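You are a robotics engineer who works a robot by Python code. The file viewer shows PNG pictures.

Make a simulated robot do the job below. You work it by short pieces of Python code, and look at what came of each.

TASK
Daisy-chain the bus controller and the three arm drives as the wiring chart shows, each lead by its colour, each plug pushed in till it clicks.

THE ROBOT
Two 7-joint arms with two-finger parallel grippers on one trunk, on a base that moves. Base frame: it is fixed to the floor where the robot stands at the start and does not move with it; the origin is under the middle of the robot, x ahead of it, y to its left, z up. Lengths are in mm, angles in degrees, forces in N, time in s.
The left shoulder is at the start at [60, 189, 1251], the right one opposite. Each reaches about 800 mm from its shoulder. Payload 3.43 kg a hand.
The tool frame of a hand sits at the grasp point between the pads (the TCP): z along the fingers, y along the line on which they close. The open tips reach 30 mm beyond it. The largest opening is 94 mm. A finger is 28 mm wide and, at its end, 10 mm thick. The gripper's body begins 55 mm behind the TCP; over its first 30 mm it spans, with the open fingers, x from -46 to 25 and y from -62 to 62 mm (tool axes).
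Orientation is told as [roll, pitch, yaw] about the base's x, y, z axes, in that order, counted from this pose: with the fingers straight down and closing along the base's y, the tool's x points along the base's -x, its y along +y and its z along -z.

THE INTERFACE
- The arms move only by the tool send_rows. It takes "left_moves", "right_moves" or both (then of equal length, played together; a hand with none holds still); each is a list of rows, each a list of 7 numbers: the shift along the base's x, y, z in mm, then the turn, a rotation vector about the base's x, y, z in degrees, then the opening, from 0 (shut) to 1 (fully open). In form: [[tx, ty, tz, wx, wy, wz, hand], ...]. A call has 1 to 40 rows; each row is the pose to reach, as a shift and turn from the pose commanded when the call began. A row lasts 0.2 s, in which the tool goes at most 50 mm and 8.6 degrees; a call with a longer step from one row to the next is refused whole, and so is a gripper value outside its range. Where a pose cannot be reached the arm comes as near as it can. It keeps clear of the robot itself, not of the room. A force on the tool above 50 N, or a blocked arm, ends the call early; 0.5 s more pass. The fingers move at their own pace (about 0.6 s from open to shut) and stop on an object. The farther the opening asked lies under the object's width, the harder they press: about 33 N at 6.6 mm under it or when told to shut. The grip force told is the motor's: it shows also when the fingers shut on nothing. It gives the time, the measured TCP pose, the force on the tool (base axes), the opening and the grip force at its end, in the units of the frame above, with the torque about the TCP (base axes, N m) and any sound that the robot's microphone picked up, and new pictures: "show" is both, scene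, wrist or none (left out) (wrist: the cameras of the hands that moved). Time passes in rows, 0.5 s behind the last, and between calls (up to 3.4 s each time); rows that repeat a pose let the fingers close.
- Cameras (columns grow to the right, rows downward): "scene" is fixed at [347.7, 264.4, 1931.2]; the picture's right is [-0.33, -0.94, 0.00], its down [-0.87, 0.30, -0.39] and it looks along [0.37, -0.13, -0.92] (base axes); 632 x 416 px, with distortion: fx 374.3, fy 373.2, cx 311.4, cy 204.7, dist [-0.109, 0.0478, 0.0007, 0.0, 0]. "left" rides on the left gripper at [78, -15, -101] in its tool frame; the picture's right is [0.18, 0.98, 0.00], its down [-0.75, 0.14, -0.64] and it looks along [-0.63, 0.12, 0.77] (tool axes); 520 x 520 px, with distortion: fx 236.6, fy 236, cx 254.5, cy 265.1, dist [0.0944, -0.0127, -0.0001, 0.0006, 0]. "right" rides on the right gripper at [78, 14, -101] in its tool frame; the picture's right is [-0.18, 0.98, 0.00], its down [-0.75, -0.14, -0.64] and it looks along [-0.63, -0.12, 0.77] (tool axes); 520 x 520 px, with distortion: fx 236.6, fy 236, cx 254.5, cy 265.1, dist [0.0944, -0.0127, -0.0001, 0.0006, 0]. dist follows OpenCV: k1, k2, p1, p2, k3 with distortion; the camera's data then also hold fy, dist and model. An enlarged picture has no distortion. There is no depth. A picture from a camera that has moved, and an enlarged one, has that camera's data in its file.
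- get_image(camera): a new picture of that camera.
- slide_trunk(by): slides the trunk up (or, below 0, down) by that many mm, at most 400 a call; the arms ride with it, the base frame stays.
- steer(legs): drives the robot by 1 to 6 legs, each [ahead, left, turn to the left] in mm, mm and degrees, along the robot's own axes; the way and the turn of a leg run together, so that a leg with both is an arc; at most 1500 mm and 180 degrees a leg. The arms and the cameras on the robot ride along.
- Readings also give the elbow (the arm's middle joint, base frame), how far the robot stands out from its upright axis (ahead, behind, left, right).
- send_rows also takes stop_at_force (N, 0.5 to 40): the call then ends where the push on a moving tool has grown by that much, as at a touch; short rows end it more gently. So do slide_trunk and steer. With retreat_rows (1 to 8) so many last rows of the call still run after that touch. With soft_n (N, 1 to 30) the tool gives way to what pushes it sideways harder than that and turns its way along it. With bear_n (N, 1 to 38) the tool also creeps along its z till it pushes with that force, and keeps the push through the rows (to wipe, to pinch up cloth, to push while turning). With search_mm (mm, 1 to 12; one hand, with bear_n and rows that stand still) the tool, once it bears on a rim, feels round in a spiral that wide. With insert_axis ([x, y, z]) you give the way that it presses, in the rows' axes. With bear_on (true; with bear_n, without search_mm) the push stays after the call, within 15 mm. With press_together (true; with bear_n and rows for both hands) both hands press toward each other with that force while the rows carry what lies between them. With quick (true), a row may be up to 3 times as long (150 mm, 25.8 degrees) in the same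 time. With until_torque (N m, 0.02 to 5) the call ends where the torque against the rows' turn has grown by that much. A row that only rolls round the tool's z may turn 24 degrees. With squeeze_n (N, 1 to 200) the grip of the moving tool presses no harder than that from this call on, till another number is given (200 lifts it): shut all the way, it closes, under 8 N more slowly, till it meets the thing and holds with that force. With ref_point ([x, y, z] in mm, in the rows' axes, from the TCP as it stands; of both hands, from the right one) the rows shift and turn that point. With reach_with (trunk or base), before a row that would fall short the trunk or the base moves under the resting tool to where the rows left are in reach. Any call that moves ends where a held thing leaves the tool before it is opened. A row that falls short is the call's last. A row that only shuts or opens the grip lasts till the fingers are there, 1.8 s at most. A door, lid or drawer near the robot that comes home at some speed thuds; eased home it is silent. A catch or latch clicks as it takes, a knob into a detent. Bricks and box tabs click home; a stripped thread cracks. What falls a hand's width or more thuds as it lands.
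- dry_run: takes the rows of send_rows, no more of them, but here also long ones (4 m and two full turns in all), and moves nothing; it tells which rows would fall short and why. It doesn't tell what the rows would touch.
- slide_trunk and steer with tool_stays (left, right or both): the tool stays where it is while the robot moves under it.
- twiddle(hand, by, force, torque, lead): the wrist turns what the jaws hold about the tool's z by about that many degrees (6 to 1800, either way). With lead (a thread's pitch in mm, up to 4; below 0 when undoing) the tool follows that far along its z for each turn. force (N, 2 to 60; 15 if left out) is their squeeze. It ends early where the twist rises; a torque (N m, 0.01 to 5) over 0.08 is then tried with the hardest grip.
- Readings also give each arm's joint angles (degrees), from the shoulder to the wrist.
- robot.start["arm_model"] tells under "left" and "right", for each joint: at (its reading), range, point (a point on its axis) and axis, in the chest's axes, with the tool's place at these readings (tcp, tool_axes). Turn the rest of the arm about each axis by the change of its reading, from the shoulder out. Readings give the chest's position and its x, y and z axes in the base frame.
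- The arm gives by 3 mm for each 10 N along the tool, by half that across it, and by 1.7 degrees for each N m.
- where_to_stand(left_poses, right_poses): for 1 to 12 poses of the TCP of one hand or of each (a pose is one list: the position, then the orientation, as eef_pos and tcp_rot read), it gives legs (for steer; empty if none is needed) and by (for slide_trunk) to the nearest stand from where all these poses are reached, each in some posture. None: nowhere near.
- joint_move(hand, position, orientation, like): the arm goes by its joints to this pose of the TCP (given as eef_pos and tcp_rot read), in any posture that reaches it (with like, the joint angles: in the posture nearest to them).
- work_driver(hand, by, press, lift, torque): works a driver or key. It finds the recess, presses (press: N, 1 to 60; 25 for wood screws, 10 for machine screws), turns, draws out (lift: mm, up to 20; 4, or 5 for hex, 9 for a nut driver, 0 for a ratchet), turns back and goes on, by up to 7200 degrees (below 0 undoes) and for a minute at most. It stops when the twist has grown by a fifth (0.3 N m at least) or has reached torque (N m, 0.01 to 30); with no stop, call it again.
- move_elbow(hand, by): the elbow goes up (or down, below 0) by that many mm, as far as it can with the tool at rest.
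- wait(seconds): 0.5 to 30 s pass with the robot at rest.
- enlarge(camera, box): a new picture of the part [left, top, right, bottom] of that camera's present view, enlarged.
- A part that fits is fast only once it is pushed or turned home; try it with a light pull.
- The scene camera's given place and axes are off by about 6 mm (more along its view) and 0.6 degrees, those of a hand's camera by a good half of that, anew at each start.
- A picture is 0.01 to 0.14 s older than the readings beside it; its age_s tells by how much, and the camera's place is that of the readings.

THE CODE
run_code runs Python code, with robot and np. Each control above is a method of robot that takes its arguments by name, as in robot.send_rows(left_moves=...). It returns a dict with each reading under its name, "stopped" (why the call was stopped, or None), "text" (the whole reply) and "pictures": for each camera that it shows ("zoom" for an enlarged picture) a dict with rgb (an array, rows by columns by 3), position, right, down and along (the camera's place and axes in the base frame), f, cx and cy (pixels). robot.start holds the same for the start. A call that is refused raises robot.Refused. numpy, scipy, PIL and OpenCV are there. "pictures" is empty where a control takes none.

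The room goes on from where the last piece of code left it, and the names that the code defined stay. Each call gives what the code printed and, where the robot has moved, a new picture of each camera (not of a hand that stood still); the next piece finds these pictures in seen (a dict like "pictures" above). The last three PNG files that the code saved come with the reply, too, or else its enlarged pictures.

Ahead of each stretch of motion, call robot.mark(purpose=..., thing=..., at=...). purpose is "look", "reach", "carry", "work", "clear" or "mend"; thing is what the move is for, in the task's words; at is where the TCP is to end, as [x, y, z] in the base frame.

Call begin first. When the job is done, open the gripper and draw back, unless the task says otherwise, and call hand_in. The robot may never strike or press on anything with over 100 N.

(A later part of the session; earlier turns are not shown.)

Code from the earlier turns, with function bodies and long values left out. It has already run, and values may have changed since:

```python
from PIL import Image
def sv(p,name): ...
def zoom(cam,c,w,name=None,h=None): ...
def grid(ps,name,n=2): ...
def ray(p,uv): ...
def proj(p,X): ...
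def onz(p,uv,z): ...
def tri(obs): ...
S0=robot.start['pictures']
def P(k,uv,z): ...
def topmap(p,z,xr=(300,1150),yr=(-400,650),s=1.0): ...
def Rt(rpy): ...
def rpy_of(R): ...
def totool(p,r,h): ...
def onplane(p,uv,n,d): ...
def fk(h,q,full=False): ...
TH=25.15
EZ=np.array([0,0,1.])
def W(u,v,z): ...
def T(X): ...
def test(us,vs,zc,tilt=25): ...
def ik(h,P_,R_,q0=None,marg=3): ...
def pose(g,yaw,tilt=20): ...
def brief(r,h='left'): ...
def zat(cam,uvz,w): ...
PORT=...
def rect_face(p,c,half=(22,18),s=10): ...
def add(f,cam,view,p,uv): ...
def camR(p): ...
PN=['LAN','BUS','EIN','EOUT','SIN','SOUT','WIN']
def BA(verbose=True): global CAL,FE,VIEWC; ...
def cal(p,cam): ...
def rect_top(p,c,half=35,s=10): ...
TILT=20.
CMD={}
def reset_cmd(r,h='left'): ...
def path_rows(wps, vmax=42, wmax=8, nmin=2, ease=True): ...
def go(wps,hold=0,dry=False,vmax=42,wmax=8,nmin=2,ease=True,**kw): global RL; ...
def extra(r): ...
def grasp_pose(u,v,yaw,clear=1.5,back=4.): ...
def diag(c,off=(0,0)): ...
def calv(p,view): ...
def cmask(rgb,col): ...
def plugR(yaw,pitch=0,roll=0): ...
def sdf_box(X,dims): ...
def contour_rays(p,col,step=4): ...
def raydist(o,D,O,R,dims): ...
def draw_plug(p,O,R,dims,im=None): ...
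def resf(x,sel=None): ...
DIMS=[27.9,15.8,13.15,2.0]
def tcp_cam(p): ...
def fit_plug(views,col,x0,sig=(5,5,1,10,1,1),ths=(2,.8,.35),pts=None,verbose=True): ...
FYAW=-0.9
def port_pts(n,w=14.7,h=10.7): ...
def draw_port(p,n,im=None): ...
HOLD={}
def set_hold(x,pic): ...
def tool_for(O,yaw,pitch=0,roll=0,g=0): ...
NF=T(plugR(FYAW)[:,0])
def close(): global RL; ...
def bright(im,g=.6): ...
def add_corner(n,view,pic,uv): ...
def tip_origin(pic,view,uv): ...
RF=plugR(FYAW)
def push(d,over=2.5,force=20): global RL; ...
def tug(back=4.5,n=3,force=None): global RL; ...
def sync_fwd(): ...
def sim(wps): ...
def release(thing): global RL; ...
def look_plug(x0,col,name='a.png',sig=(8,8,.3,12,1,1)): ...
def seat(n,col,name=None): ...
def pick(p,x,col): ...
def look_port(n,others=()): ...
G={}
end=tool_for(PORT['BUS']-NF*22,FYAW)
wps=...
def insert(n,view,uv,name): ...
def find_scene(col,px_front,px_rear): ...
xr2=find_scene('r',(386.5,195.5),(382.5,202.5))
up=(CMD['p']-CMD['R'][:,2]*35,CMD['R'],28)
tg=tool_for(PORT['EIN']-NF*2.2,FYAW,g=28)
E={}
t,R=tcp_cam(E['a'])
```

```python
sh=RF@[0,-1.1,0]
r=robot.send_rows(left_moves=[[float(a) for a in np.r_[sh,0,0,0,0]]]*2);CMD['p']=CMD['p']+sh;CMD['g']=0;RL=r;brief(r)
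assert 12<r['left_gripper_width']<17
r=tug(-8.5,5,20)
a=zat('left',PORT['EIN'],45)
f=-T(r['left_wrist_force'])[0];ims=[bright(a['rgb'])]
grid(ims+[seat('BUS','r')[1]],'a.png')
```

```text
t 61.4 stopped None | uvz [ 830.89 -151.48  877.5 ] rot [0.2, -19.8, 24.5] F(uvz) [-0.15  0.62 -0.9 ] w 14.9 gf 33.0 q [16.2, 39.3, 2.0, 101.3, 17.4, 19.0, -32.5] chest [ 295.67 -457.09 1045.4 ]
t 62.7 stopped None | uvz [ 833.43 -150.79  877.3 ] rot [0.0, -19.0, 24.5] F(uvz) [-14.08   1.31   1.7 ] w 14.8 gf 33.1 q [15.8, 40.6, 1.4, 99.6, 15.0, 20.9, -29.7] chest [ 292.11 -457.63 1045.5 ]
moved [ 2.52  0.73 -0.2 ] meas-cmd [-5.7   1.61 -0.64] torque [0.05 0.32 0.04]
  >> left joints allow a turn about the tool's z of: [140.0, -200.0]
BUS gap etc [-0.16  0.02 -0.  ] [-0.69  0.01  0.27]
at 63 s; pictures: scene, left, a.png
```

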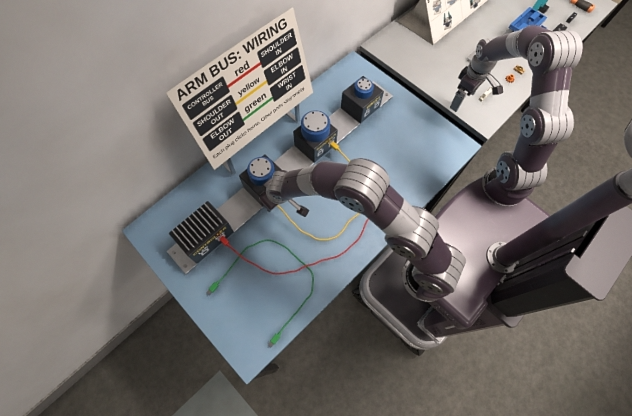

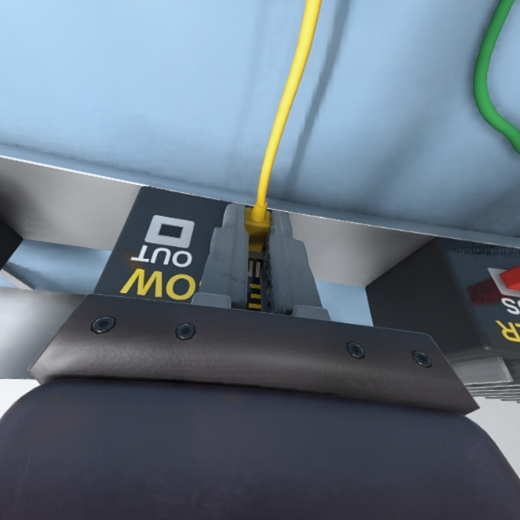

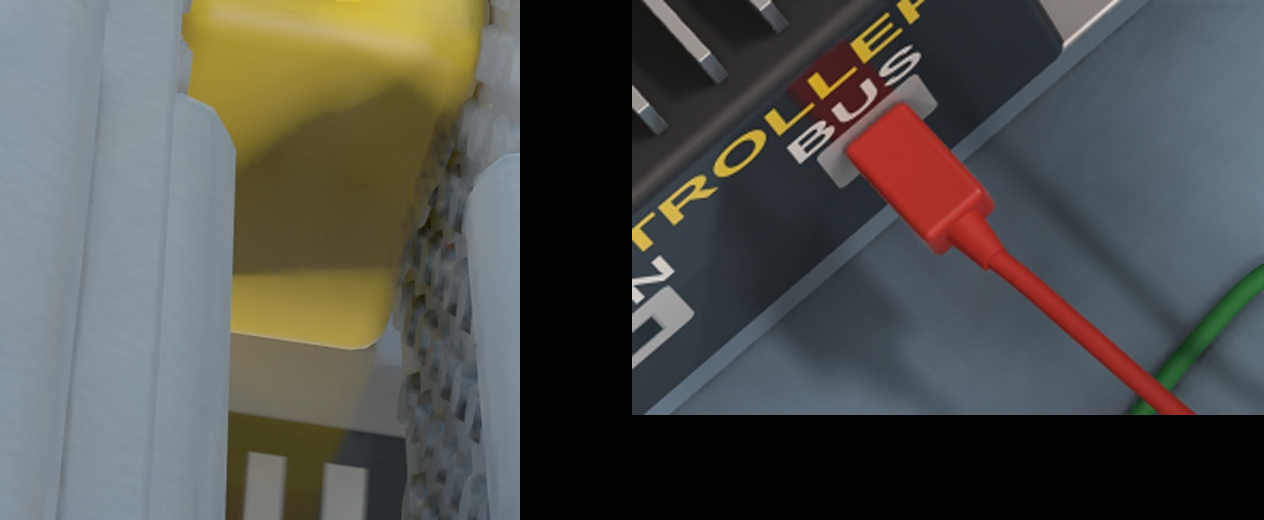

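```python
robot.mark(purpose='work',thing='yellow lead, light pull at ELBOW IN',at=(CMD['p']-RF[:,0]*8.3).tolist())
r=tug(8.3,4,17.5)
a=zat('left',PORT['EIN'],45)
gp,gR,gd=grasp_pose(xr2[0],xr2[1],xr2[3],clear=1.7,back=3.5)
pre=gp-gR[:,2]*32
up=(CMD['p']-CMD['R'][:,2]*35,CMD['R'],28)
wps=[up,(W(705,-290,912),Rt([0,-TILT,-52+TH]),30),(pre,gR,30)]
release('yellow lead, plug in ELBOW IN')
robot.mark(purpose='reach',thing='red lead, second plug',at=gp.tolist())
r=go(wps)
p,x=look_plug(xr2,'r')
grid([zoom('scene',(305,230),300),seat('EIN','y')[1]],'b.png')
```

```text
t 63.7 stopped None | uvz [ 832.94 -150.89  876.8 ] rot [0.2, -20.0, 24.4] F(uvz) [2.4 2.3 0.9] w 14.8 gf 32.4 q [16.0, 39.4, 2.1, 101.0, 17.0, 19.0, -31.9] chest [ 295.95 -457.66 1045.5 ]
moved [-0.49 -0.11 -0.5 ] meas-cmd [ 2.12  1.5  -1.14] torque [ 0.09 -0.01  0.11]
  >> left joints allow a turn about the tool's z of: [140.0, -200.0]
t 64.4 stopped None | uvz [ 832.14 -151.18  877.6 ] rot [0.2, -20.0, 24.4] F(uvz) [-0.25 -0.77 -0.5 ] w 27.8 gf 0.1 q [15.9, 39.2, 2.2, 101.3, 16.9, 18.9, -31.7] chest [ 295.47 -457.99 1045.6 ]
  >> left_mean force: [0.06, 0.76, -0.18]
  >> right_mean force: [0.34, -0.13, -0.11]
  >> left joints allow a turn about the tool's z of: [140.0, -200.0]
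t 67.9 stopped None | uvz [ 603.67 -389.81  864.4 ] rot [0.1, -19.6, -57.0] F(uvz) [0.43 0.68 0.2 ] w 31.0 gf 0.1 q [-12.3, 6.0, 31.8, 126.9, 66.7, 20.1, -134.1] chest [ 293.57 -457.1  1046.  ]
  rows 16 meas-cmd [-0.01  0.3   0.12] [ 0.41 -0.04  0.17]
  >> left joints allow a turn about the tool's z of: [60.0, -320.0]
cam-cmd [-0.59  0.59 -1.5 ]
plug [ 606.69 -426.17  806.1   -81.87    0.44    1.16] [140] rms 0.088
EIN gap etc [-0.3   0.24 -0.  ] [-0.81 -0.1  -0.09]
at 68 s; pictures: scene, left, a.png, b.png
```

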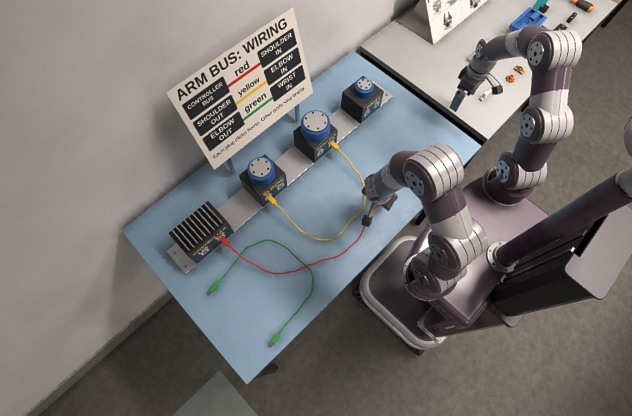

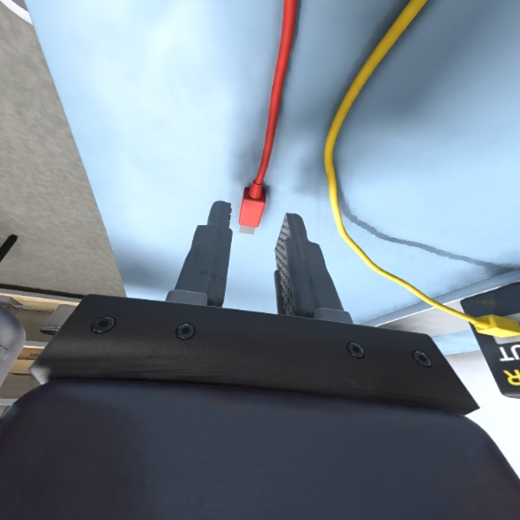

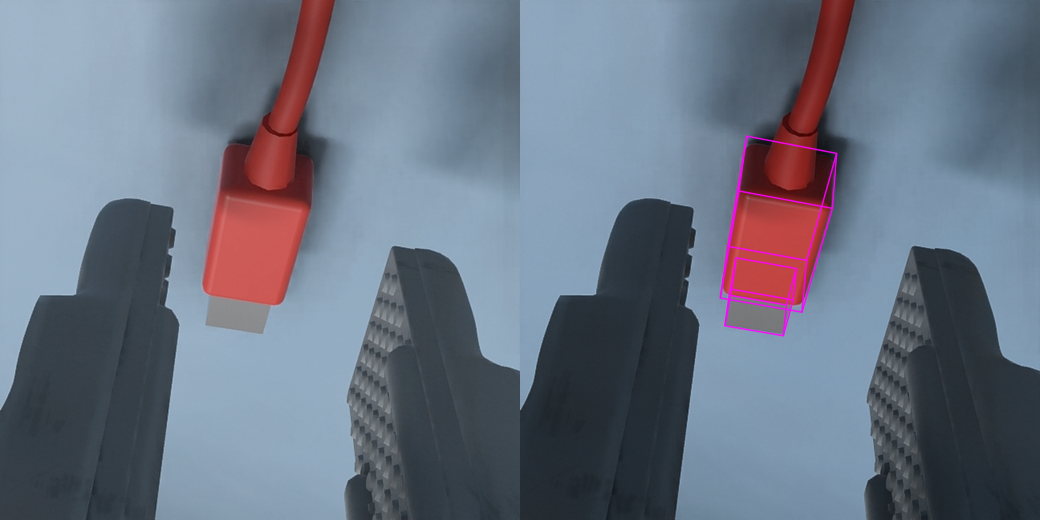

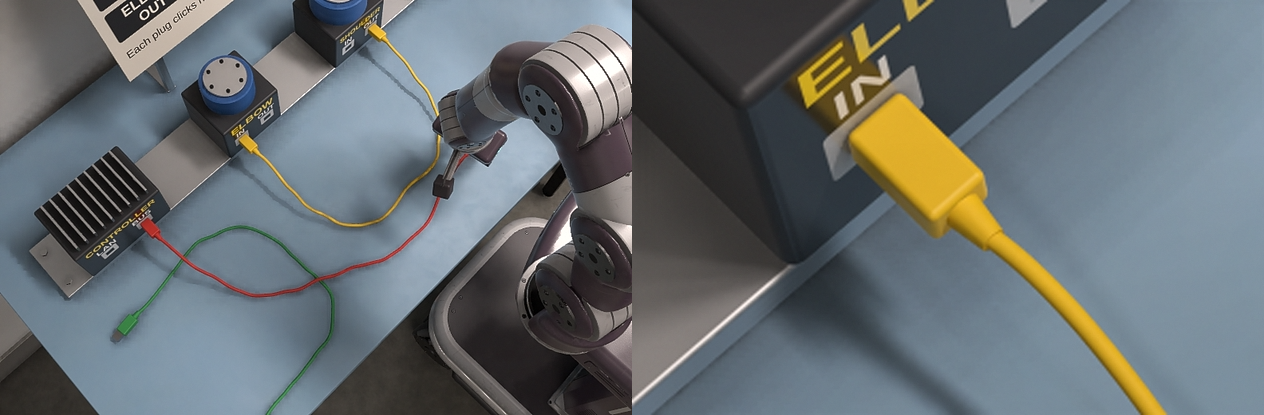

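```python
pick(p,x,'r')
end=tool_for(PORT['SIN']-NF*22,FYAW)
robot.mark(purpose='carry',thing='red lead, plug to SHOULDER IN',at=end[0].tolist())
r=go([tool_for((612,-424,845),-77),tool_for((720,-398,880),-28),tool_for((806,-382,856),-3),end],vmax=38)
E=look_port('SIN',['EOUT'])
sv(zoom('scene',(305,230),300),'b.png')
```

```text
t 68.8 stopped None | uvz [ 603.09 -399.26  835.3 ] rot [0.1, -20.1, -56.6] F(uvz) [ 0.72 -0.12  0.1 ] w 31.0 gf 0.0 q [-14.4, 4.8, 43.7, 119.0, 77.2, 18.9, -142.5] chest [ 293.52 -456.96 1046.  ]
  rows 2 meas-cmd [0.14 0.73 1.09] [-0.09 -0.11  0.15]
  >> left joints allow a turn about the tool's z of: [60.0, -340.0]
t 69.3 stopped None | uvz [ 602.95 -399.08  835.5 ] rot [-0.1, -19.9, -56.5] F(uvz) [-0.37  0.62  0.6 ] w 14.9 gf 32.8 q [-14.4, 4.8, 43.5, 119.2, 77.0, 18.9, -142.3] chest [ 293.61 -457.01 1046.  ]
  >> left_mean force: [-0.07, 0.01, 0.0]
  >> right_mean force: [0.38, 0.24, 0.21]
  >> left joints allow a turn about the tool's z of: [60.0, -340.0]
t 72.5 stopped None | uvz [ 806.79 -381.88  880.3 ] rot [0.1, -19.8, 24.3] F(uvz) [-0.13 -0.05  0.2 ] w 15.0 gf 33.0 q [-16.3, 43.4, -11.8, 114.9, -20.6, 15.2, 34.5] chest [ 295.8 -458.7 1047.2]
  rows 14 meas-cmd [-0.41 -1.18  2.21] [0.1  0.2  0.08]
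  >> left joints allow a turn about the tool's z of: [200.0, -140.0]
cam-cmd [ 1.62 -2.08  0.27]
at 73 s; pictures: scene, left, a.png, b.png
```

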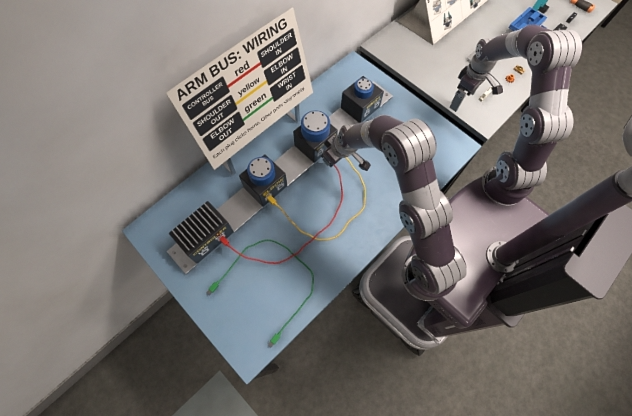

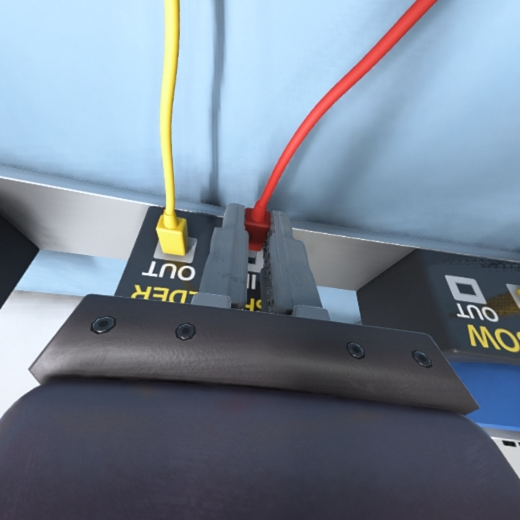

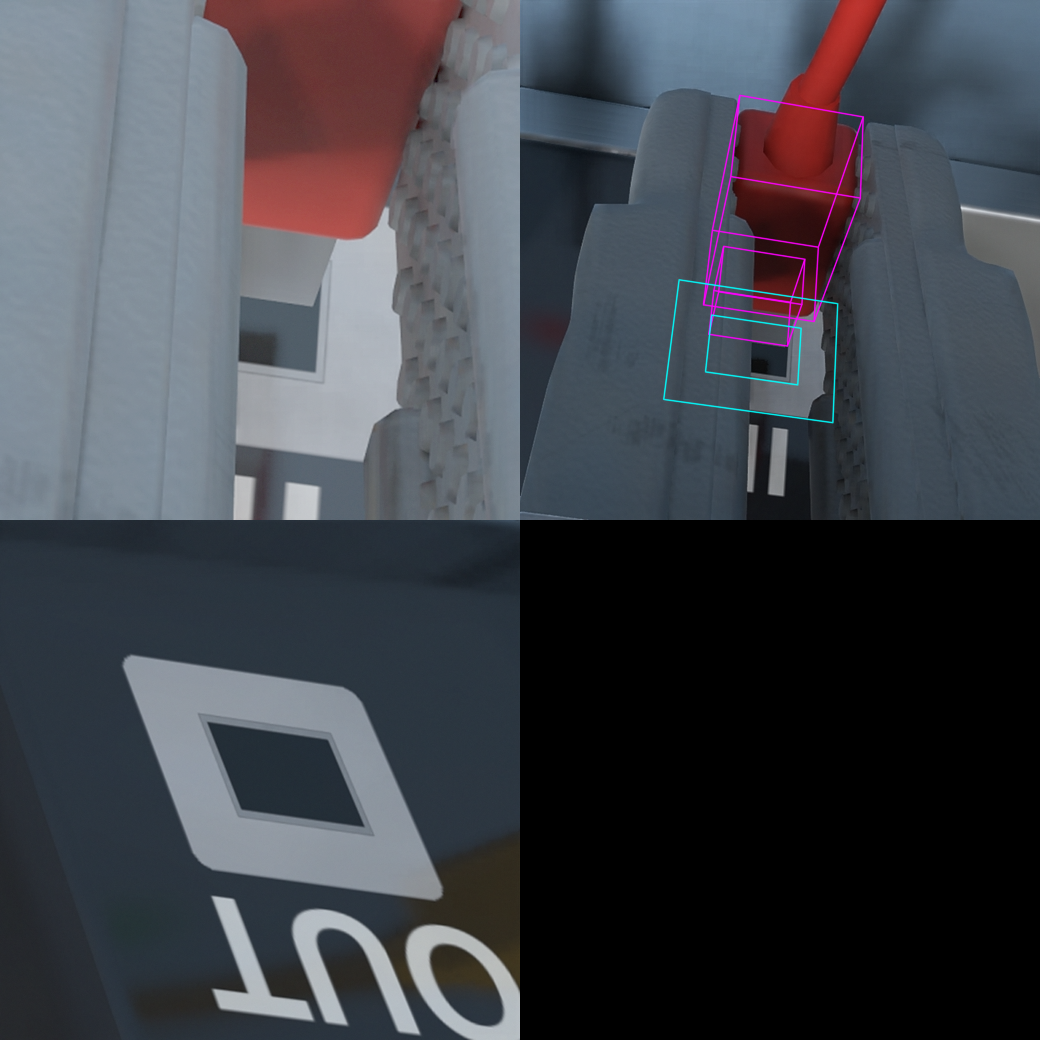

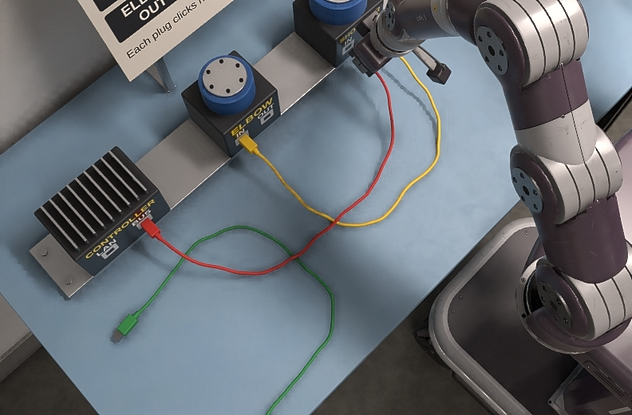

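```python
add_corner('SIN','L8',E['t'],(324,383));add('EOUT','left','L8',E['EOUT'],diag([(198,713),(331,733),(375,836),(238,816)],(0,520)))
insert('SIN','L8',(312,306),'red lead, push plug into SHOULDER IN')
xg1=find_scene('g',(210,291),(216.5,284))
```

```text
[-0.27  0.72  0.06  0.   -0.    0.02] [ 855.79 -381.85  849.73]
tip corr [ 0.24 -0.32  0.31] plug rpy [ 0.19  0.24 -0.95] tcp-cmd [ 1.68 -1.32  0.33]
offset [20.33  1.25 -0.78]
t 75.4 stopped None | uvz [ 828.54 -380.27  878.6 ] rot [0.2, -19.2, 24.2] F(uvz) [-13.88  -1.33   3.9 ] w 14.9 gf 32.5 q [-15.2, 46.8, -12.5, 108.8, -14.6, 19.0, 27.2] chest [ 291.84 -459.6  1046.5 ]
moved [21.33  0.76  0.51] torque [-0.03  0.19 -0.07]
  >> left joints allow a turn about the tool's z of: [200.0, -140.0]
  >> heard: snap
t 76.4 stopped None | uvz [ 828.13 -380.19  878.2 ] rot [0.0, -19.9, 24.3] F(uvz) [ 2.49 -1.06 -0.3 ] w 14.9 gf 32.9 q [-15.3, 45.7, -12.1, 110.3, -16.7, 17.2, 29.7] chest [ 296.01 -458.24 1046.1 ]
moved [-0.41  0.07 -0.4 ] meas-cmd [ 3.12 -0.41  0.89] torque [-0.05 -0.06 -0.02]
  >> left joints allow a turn about the tool's z of: [200.0, -140.0]
plug [775.04 169.65 806.3   97.36  -0.13  -0.09] [123] rms 0.07
at 76 s; pictures: scene, left, a.png, c.png
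```

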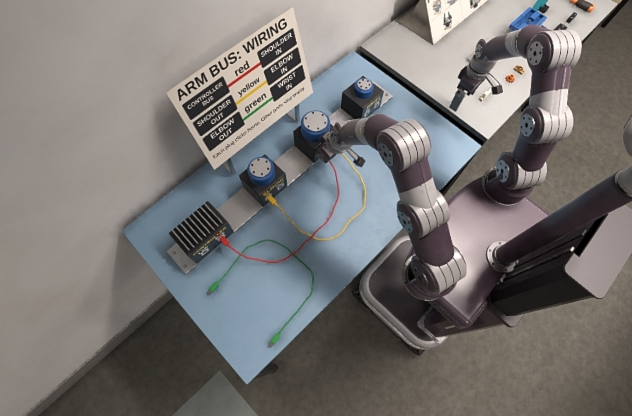

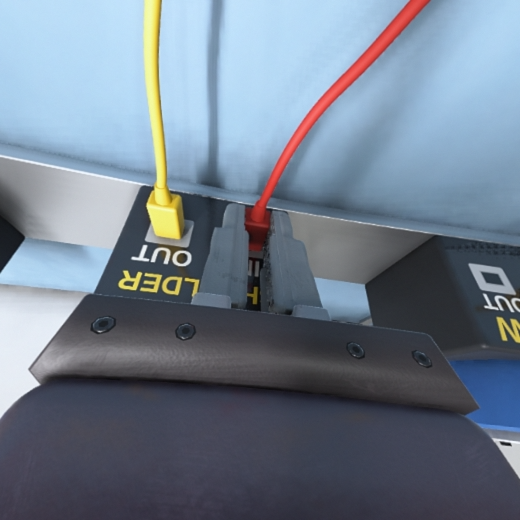

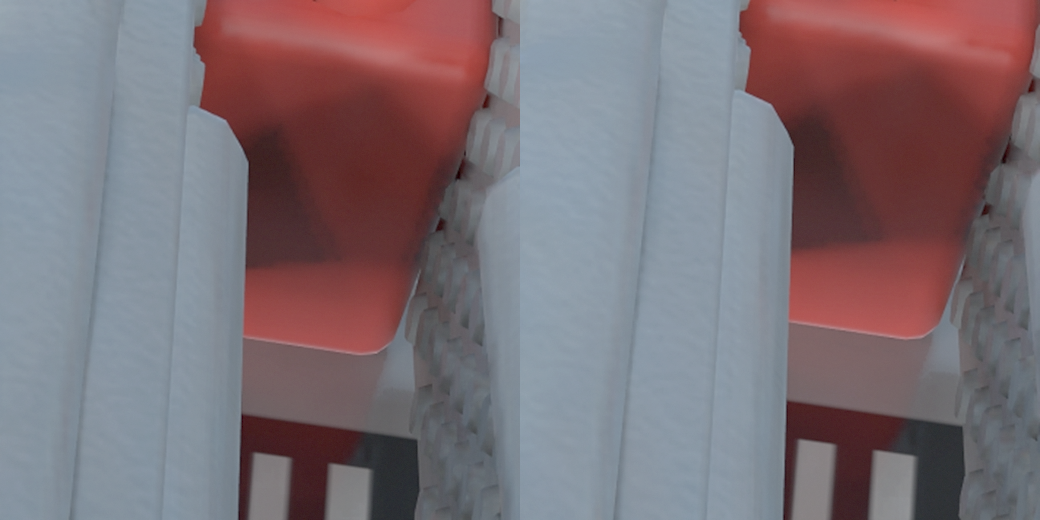

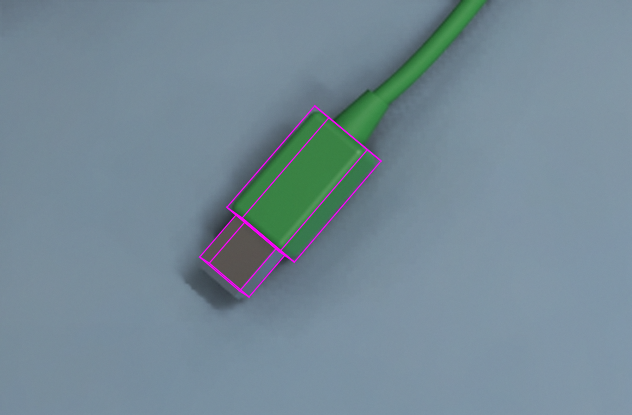

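```python
gp,gR,gd=grasp_pose(xg1[0],xg1[1],xg1[3],clear=1.7,back=3.5)
pre=gp-gR[:,2]*32
up=(CMD['p']-CMD['R'][:,2]*35,CMD['R'],28)
wps=[up,(W(770,-130,918),Rt([0,-TILT,48+TH]),30),(pre+EZ*14-gd*22,Rt([0,-TILT,xg1[3]-3+TH]),30),(pre,gR,30)]
sim(wps+[(gp,gR,30)]);go(wps+[(gp,gR,30)],dry=True)
```

```text
0 [-16.  44. -12. 112. -16.  18.  30.] 0.0
2 [-15.  39. -13. 116. -16.  19.  30.] 0.0
4 [ -9.  35. -12. 122. -22.  18.  40.] 0.0
6 [ -0.  33. -12. 124. -28.  18.  52.] 0.0
8 [ 10.  35. -12. 121. -30.  21.  59.] 0.0
10 [ 17.  38. -13. 116. -29.  25.  63.] 0.0
12 [ 24.  45. -14. 106. -27.  32.  67.] 0.0
14 [ 30.  55. -16.  93. -25.  39.  71.] 0.0
16 [ 35.  65. -18.  76. -23.  48.  73.] 0.0
18 [ 38.  74. -18.  66. -23.  50.  73.] 0.0
19 [ 38.  75. -17.  65. -23.  49.  73.] 0.0
20 every row is in reach
at 76 s; pictures: scene
```

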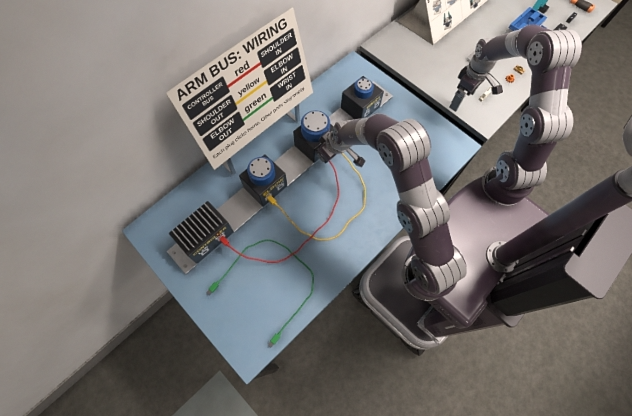

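```python
wps[1]=(W(770,-130,925),wps[1][1],30)
release('red lead, plug in SHOULDER IN')
robot.mark(purpose='reach',thing='green lead, first plug',at=gp.tolist())
r=go(wps)
p,x=look_plug(xg1,'g')
grid([zoom('scene',(305,230),300),seat('SIN','r')[1]],'b.png')
```

```text
t 77.1 stopped None | uvz [ 826.57 -378.35  877.5 ] rot [0.1, -19.9, 24.3] F(uvz) [ 0.62  0.15 -0.3 ] w 27.7 gf 0.1 q [-15.4, 45.5, -12.0, 110.7, -17.1, 17.0, 30.0] chest [ 294.92 -457.29 1048.3 ]
  >> left_mean force: [0.92, 0.53, 0.03]
  >> right_mean force: [0.17, -0.17, -0.2]
  >> left joints allow a turn about the tool's z of: [200.0, -140.0]
t 81.5 stopped None | uvz [781.38 134.36 863.5 ] rot [0.1, -19.8, 122.4] F(uvz) [0.44 0.46 0.5 ] w 30.7 gf 0.1 q [37.4, 68.4, -12.9, 65.3, -22.1, 51.2, 72.6] chest [ 294.72 -456.53 1047.  ]
  rows 19 meas-cmd [ 1.54  1.79 -0.78] [-0.21  0.07 -0.08]
  >> left joints allow a turn about the tool's z of: [240.0, -100.0]
cam-cmd [0.96 3.59 0.43]
plug [774.21 173.23 806.23  97.32  -0.17   0.64] [147] rms 0.125
SIN gap etc [-0.45 -0.2  -0.  ] [-0.7   0.1   0.43]
at 81 s; pictures: scene, left, a.png, b.png
```

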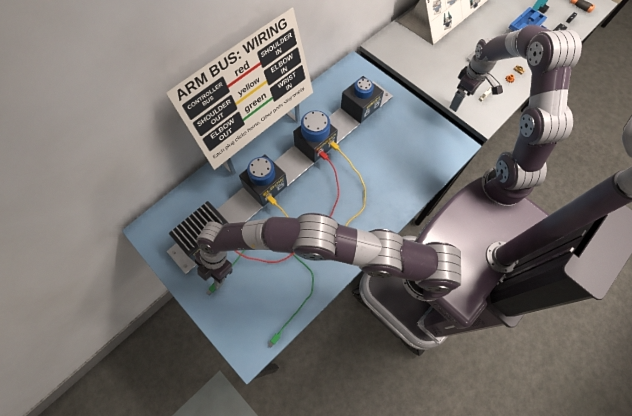

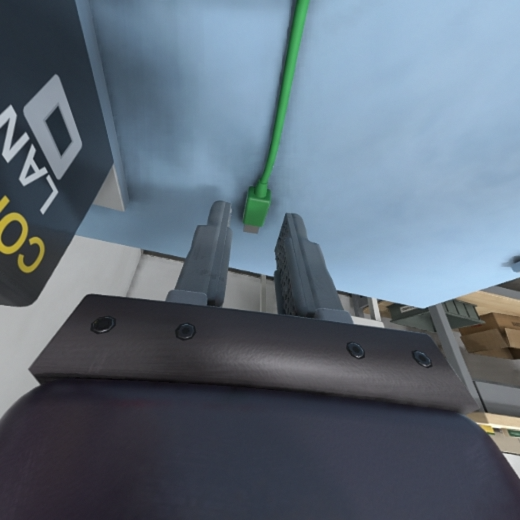

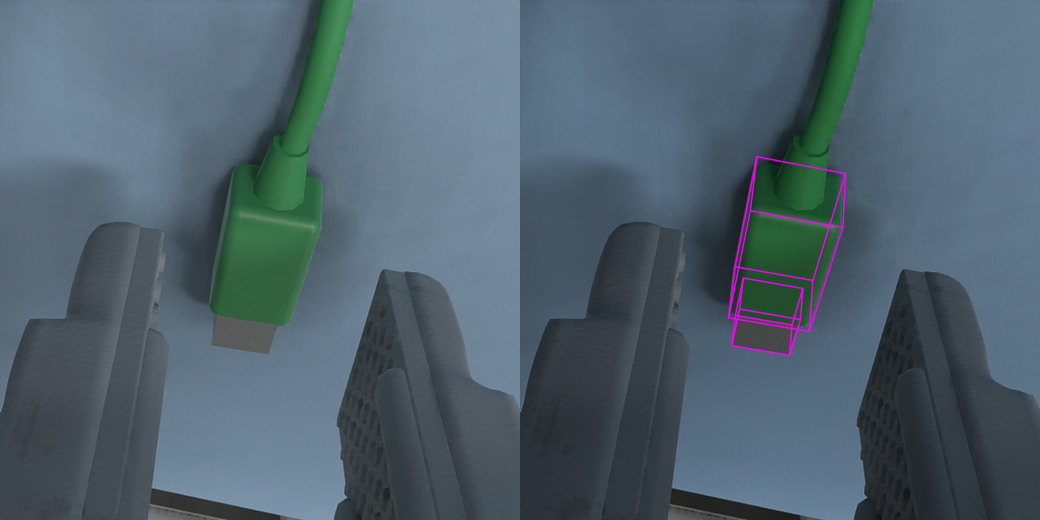

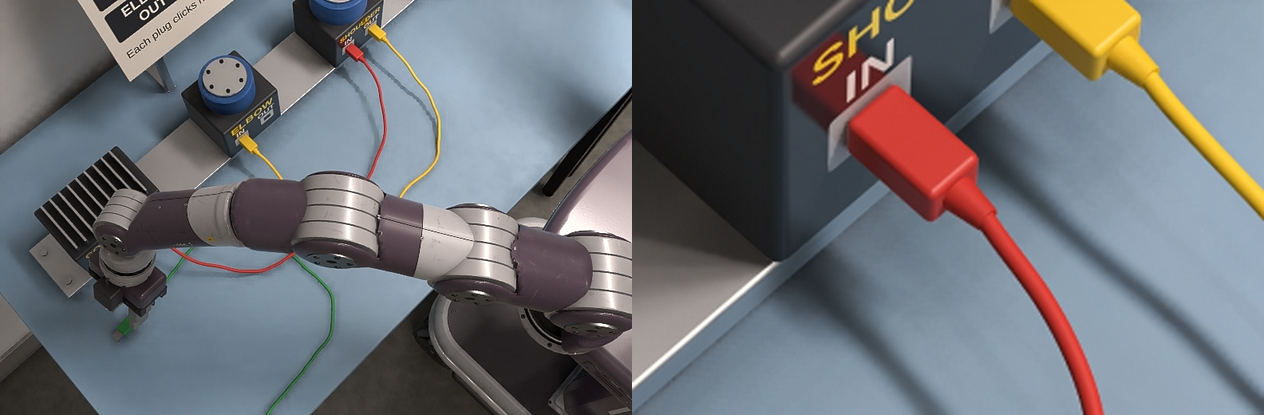

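```python
pick(p,x,'g')
end=tool_for(PORT['WIN']-NF*22,FYAW)
wps=[tool_for((770,172,850),88),tool_for((745,110,985),40),tool_for((735,-120,1000),8),tool_for((735,-450,940),0),tool_for((770,-600,870),0),tool_for((808,-612,851),FYAW),end]
sim(wps);go(wps,dry=True,vmax=38)
```

```text
t 83.0 stopped None | uvz [776.84 144.   834.  ] rot [0.0, -19.8, 122.4] F(uvz) [-0.5   0.35  0.8 ] w 30.7 gf 0.1 q [38.4, 71.7, -11.9, 63.0, -22.7, 48.8, 72.6] chest [ 294.71 -456.31 1047.1 ]
  rows 3 meas-cmd [-0.73 -3.   -0.21] [-0.2  -0.03 -0.07]
  >> left joints allow a turn about the tool's z of: [240.0, -100.0]
t 83.6 stopped None | uvz [775.61 143.25 834.5 ] rot [0.1, -19.8, 122.4] F(uvz) [ 0.54 -0.03  1.2 ] w 15.1 gf 32.9 q [38.4, 71.5, -11.8, 63.4, -22.8, 48.6, 72.8] chest [ 294.71 -456.31 1047.1 ]
  >> left_mean force: [0.17, 0.14, 0.28]
  >> right_mean force: [-0.23, -0.04, 0.05]
  >> left joints allow a turn about the tool's z of: [240.0, -100.0]
0 [ 39.  70. -12.  64. -22.  48.  70.] 0.0
2 [ 40.  60. -12.  74. -19.  44.  54.] 0.0
4 [ 42.  50. -13.  83. -12.  42.  32.] 0.0
6 [ 44.  43. -14.  89.  -3.  42.   9.] 0.0
8 [ 45.  36. -13.  97.   4.  41. -11.] 0.0
10 [ 40.  26. -12. 109.  10.  38. -25.] 0.0
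12 [ 30.  17. -11. 121.  12.  35. -28.] 0.0
14 [ 18.  11. -10. 128.   7.  32. -17.] 0.0
16 [  3.   9.  -9. 133.  -1.  28.   1.] 0.0
18 [-13.  11.  -8. 133. -11.  26.  24.] 0.0
20 [-27.  17.  -7. 128. -21.  26.  45.] 0.0
22 [-37.  26.  -7. 119. -26.  28.  59.] 0.0
24 [-45.  39.  -8. 106. -28.  32.  68.] 0.0
26 [-45.  53.  -9.  89. -25.  35.  63.] 0.0
28 [-42.  59. -11.  80. -21.  39.  56.] 0.0
31 every row is in reach
at 84 s; pictures: scene, left
```

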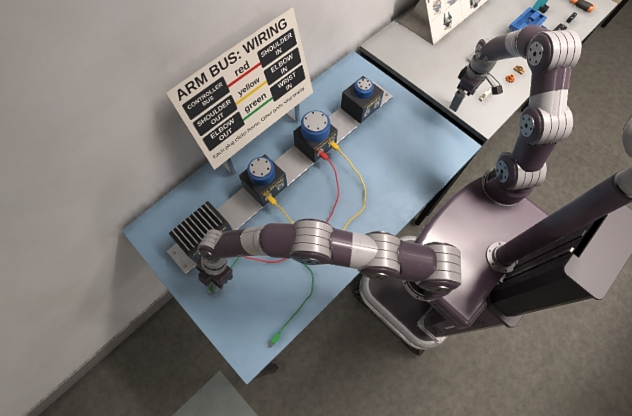

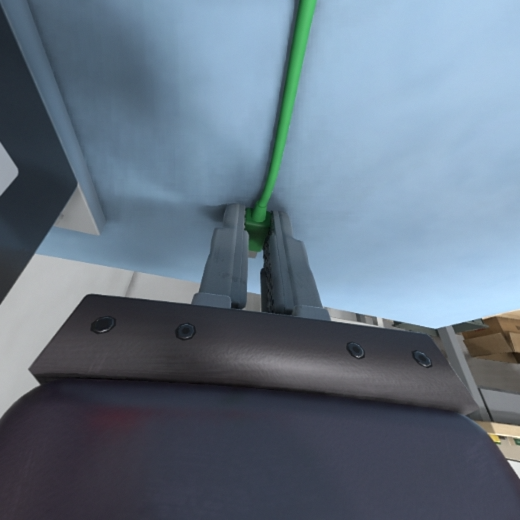

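```python
robot.mark(purpose='carry',thing='green lead, plug to WRIST IN',at=end[0].tolist())
CMD['p']=CMD['p']+W(-.7,-2.5,0)
r=go(wps,vmax=38)
PORT['WOUT']=PORT['WIN']+np.array([-.8,-52,0])
E=look_port('WIN',['WOUT'])
sv(zoom('scene',(305,215),320),'b.png')
```

```text
t 90.9 stopped None | uvz [ 804.22 -613.    878.2 ] rot [0.0, -19.9, 24.5] F(uvz) [-0.05  0.13  0.2 ] w 15.0 gf 32.8 q [-42.1, 54.0, -1.8, 75.4, -21.0, 38.8, 56.2] chest [ 294.49 -460.07 1047.  ]
  rows 31 meas-cmd [ 0.6  -1.71  0.38] [0.   0.1  0.25]
  >> left joints allow a turn about the tool's z of: [220.0, -110.0]
cam-cmd [ 0.78 -2.31 -0.82]
at 91 s; pictures: scene, left, a.png, b.png
```

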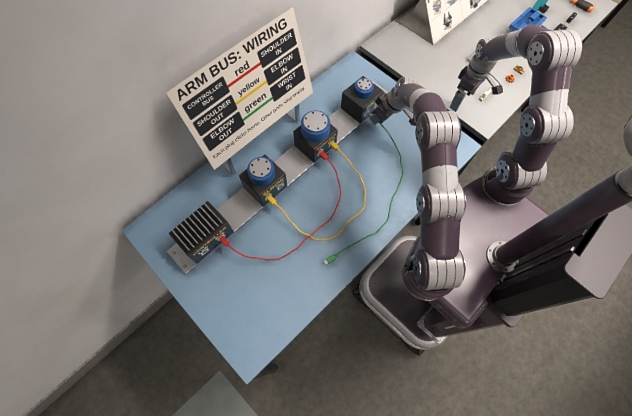

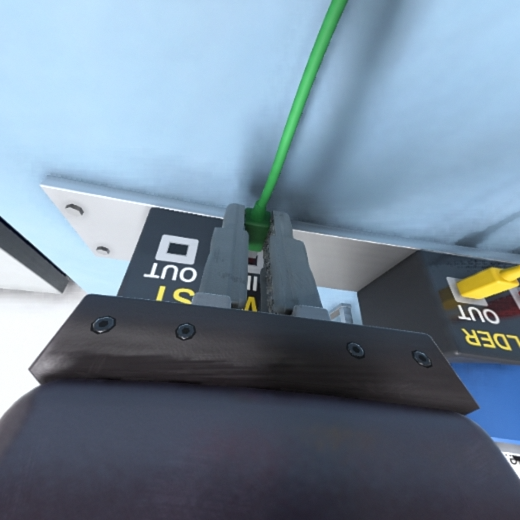

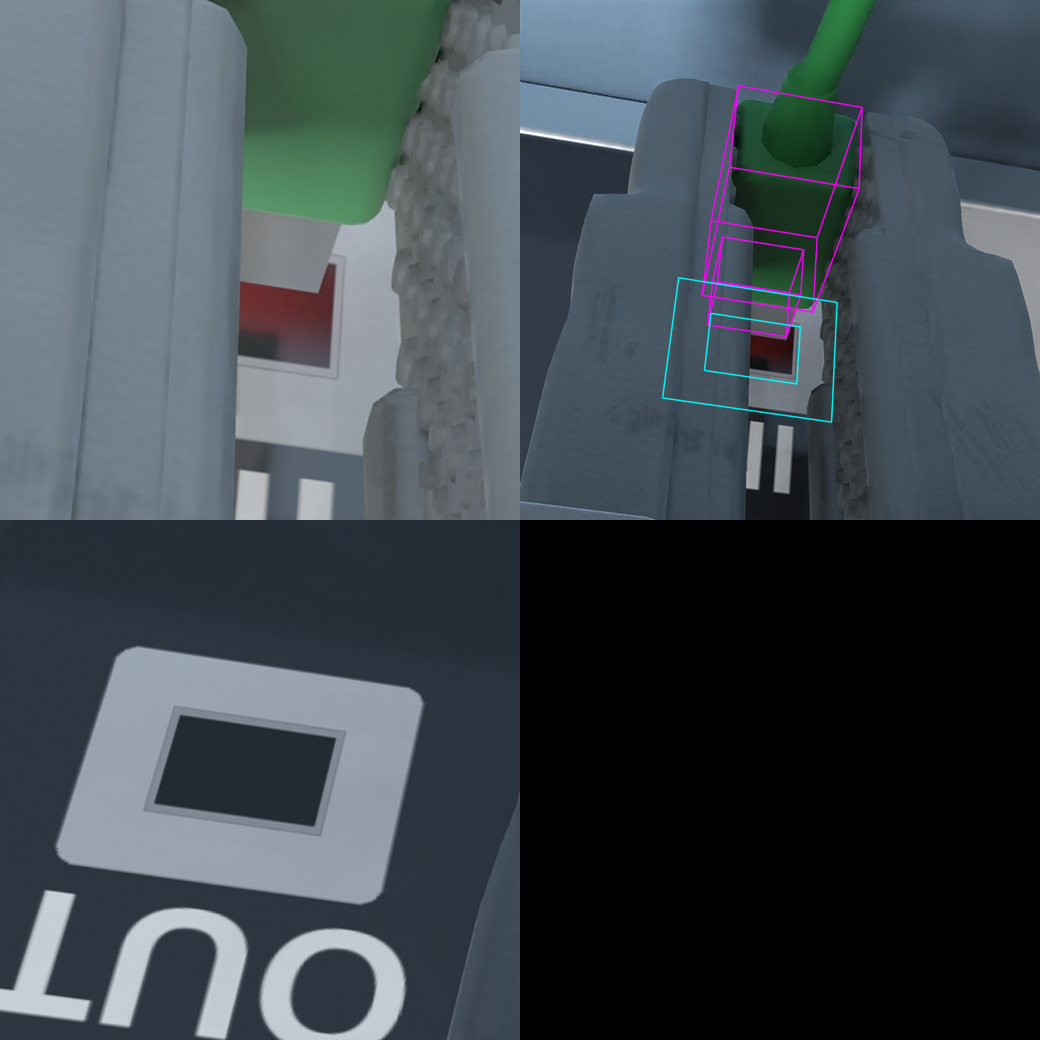

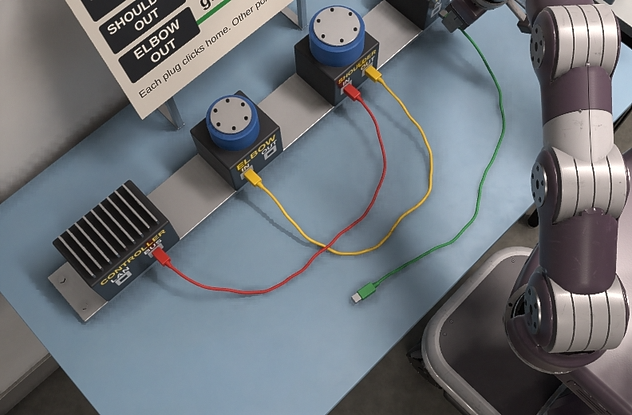

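```python
add_corner('WIN','L9',E['t'],(338,379))
insert('WIN','L9',(318,293),'green lead, push plug into WRIST IN')
xg2=find_scene('g',(328,261),(336,256))
```

```text
[ 0.15  0.16  0.35  0.01 -0.01  0.  ] [ 852.01 -612.27  849.65]
tip corr [0.37 0.09 0.61] plug rpy [-0.11  0.13 -0.78] tcp-cmd [ 0.99 -2.23 -0.47]
offset [20.62  1.99 -0.28]
t 93.6 stopped None | uvz [ 825.28 -610.74  878.1 ] rot [0.2, -19.2, 24.3] F(uvz) [-13.59  -0.25   0.9 ] w 15.0 gf 32.9 q [-40.1, 58.5, -3.6, 68.7, -17.8, 42.8, 50.8] chest [ 292.   -458.57 1046.6 ]
moved [21.65  0.89  0.28] torque [ 0.03  0.35 -0.06]
  >> left joints allow a turn about the tool's z of: [220.0, -120.0]
  >> heard: snap
t 94.7 stopped None | uvz [ 824.79 -610.61  877.6 ] rot [-0.1, -20.1, 24.4] F(uvz) [ 2.65 -2.13 -0.5 ] w 15.0 gf 33.4 q [-40.4, 57.1, -2.9, 70.7, -19.4, 40.8, 52.7] chest [ 295.59 -459.15 1045.5 ]
moved [-0.5   0.11 -0.5 ] meas-cmd [ 2.94 -0.99  0.06] torque [-0.07 -0.06 -0.06]
  >> left joints allow a turn about the tool's z of: [220.0, -120.0]
plug [ 591.63 -150.52  806.3    81.52   -0.01   -0.69] [94] rms 0.09
at 95 s; pictures: scene, left, a.png, c.png
```

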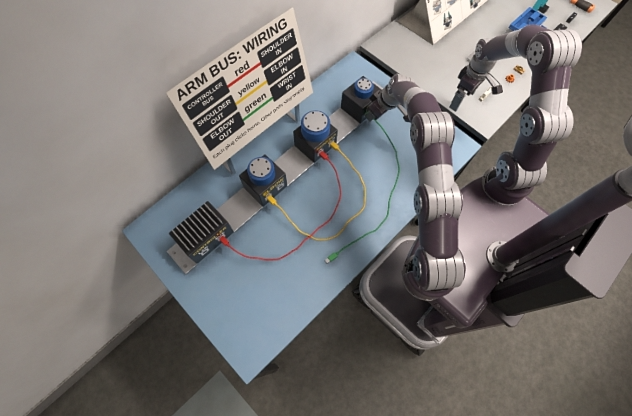

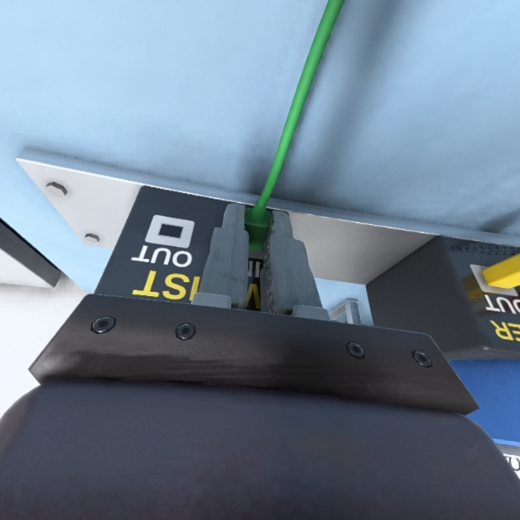

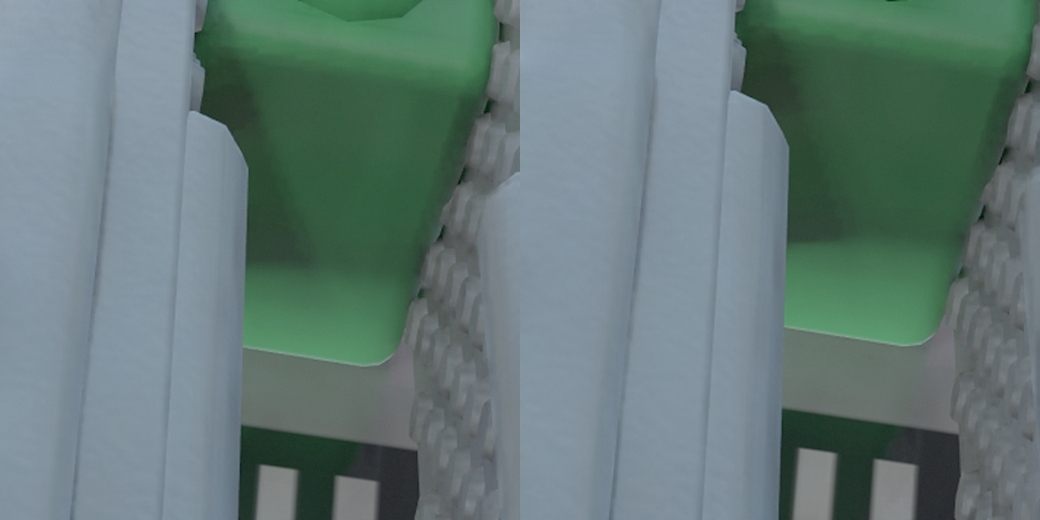

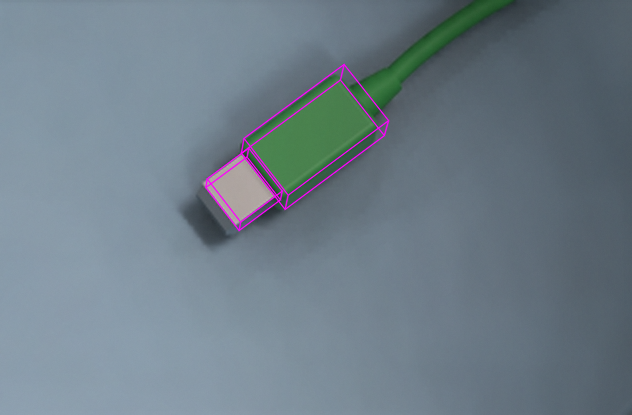

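```python
gp,gR,gd=grasp_pose(xg2[0],xg2[1],xg2[3],clear=1.7,back=3.5)
pre=gp-gR[:,2]*32
up=(CMD['p']-CMD['R'][:,2]*35,CMD['R'],28)
wps=[up,(W(690,-390,925),Rt([0,-TILT,45+TH]),30),(pre,gR,30)]
sim(wps+[(gp,gR,30)]);go(wps+[(gp,gR,30)],dry=True)
```

```text
0 [-41.  55.  -3.  72. -19.  42.  53.] 0.0
2 [-42.  48.  -2.  79. -20.  41.  56.] 0.0
4 [-40.  38.   1.  94. -26.  38.  72.] 0.0
6 [-37.  28.   4. 108. -32.  36.  90.] 0.0
8 [-31.  20.   6. 119. -36.  34. 105.] 0.0
10 [-25.  14.   8. 129. -40.  32. 116.] 0.0
12 [-14.  10.  11. 138. -48.  27. 129.] 0.0
14 [ -2.  11.  14. 142. -66.  22. 145.] 0.0
16 [  5.  18.  18. 140. -93.  19. 169.] 0.0
17 [  6.  15.  27. 134. -94.  19. 169.] 0.0
18 every row is in reach
at 95 s; pictures: scene
```

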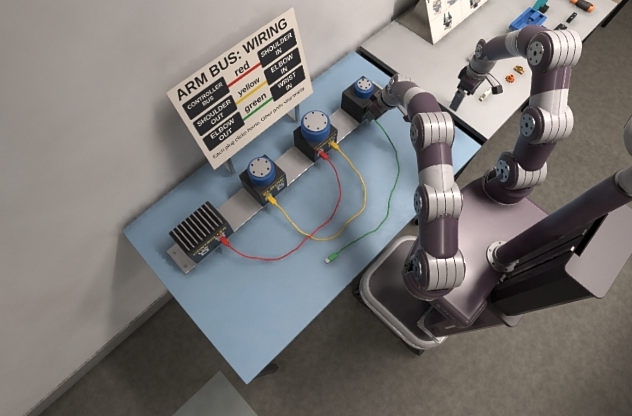

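```python
release('green lead, plug in WRIST IN')
robot.mark(purpose='reach',thing='green lead, second plug',at=gp.tolist())
r=go(wps)
p,x=look_plug(xg2,'g')
grid([zoom('scene',(305,230),300),seat('WIN','g')[1]],'b.png')
g_=grasp_pose(x[0],x[1],x[3],clear=1.7,back=3.5);go([(g_[0],g_[1],30)],dry=True,vmax=16)
```

```text
t 95.2 stopped None | uvz [ 823.   -610.88  877.3 ] rot [0.0, -20.0, 24.2] F(uvz) [-0.01  0.22 -0.2 ] w 27.9 gf 0.1 q [-40.5, 56.8, -2.8, 71.1, -19.5, 40.7, 52.9] chest [ 295.79 -459.91 1046.3 ]
  >> left_mean force: [1.46, -0.04, -0.69]
  >> right_mean force: [0.1, 0.05, 0.19]
  >> left joints allow a turn about the tool's z of: [220.0, -120.0]
t 99.2 stopped None | uvz [ 585.7 -187.6  864.7] rot [0.1, -20.2, 106.8] F(uvz) [0.67 0.02 0.6 ] w 30.8 gf 0.1 q [2.7, 2.8, 33.2, 131.2, -66.7, 21.5, 143.3] chest [ 294.39 -457.7  1045.9 ]
  rows 18 meas-cmd [-0.42 -0.1   0.42] [0.21 0.06 0.17]
  >> left joints allow a turn about the tool's z of: [330.0, -50.0]
cam-cmd [ 0.8  -0.21  0.13]
plug [ 591.49 -147.43  806.15   82.03    0.08    0.47] [144] rms 0.118
WIN gap etc [-0.27 -0.43  0.  ] [-1.44  0.54 -0.  ]
3 every row is in reach
at 99 s; pictures: scene, left, a.png, b.png
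```

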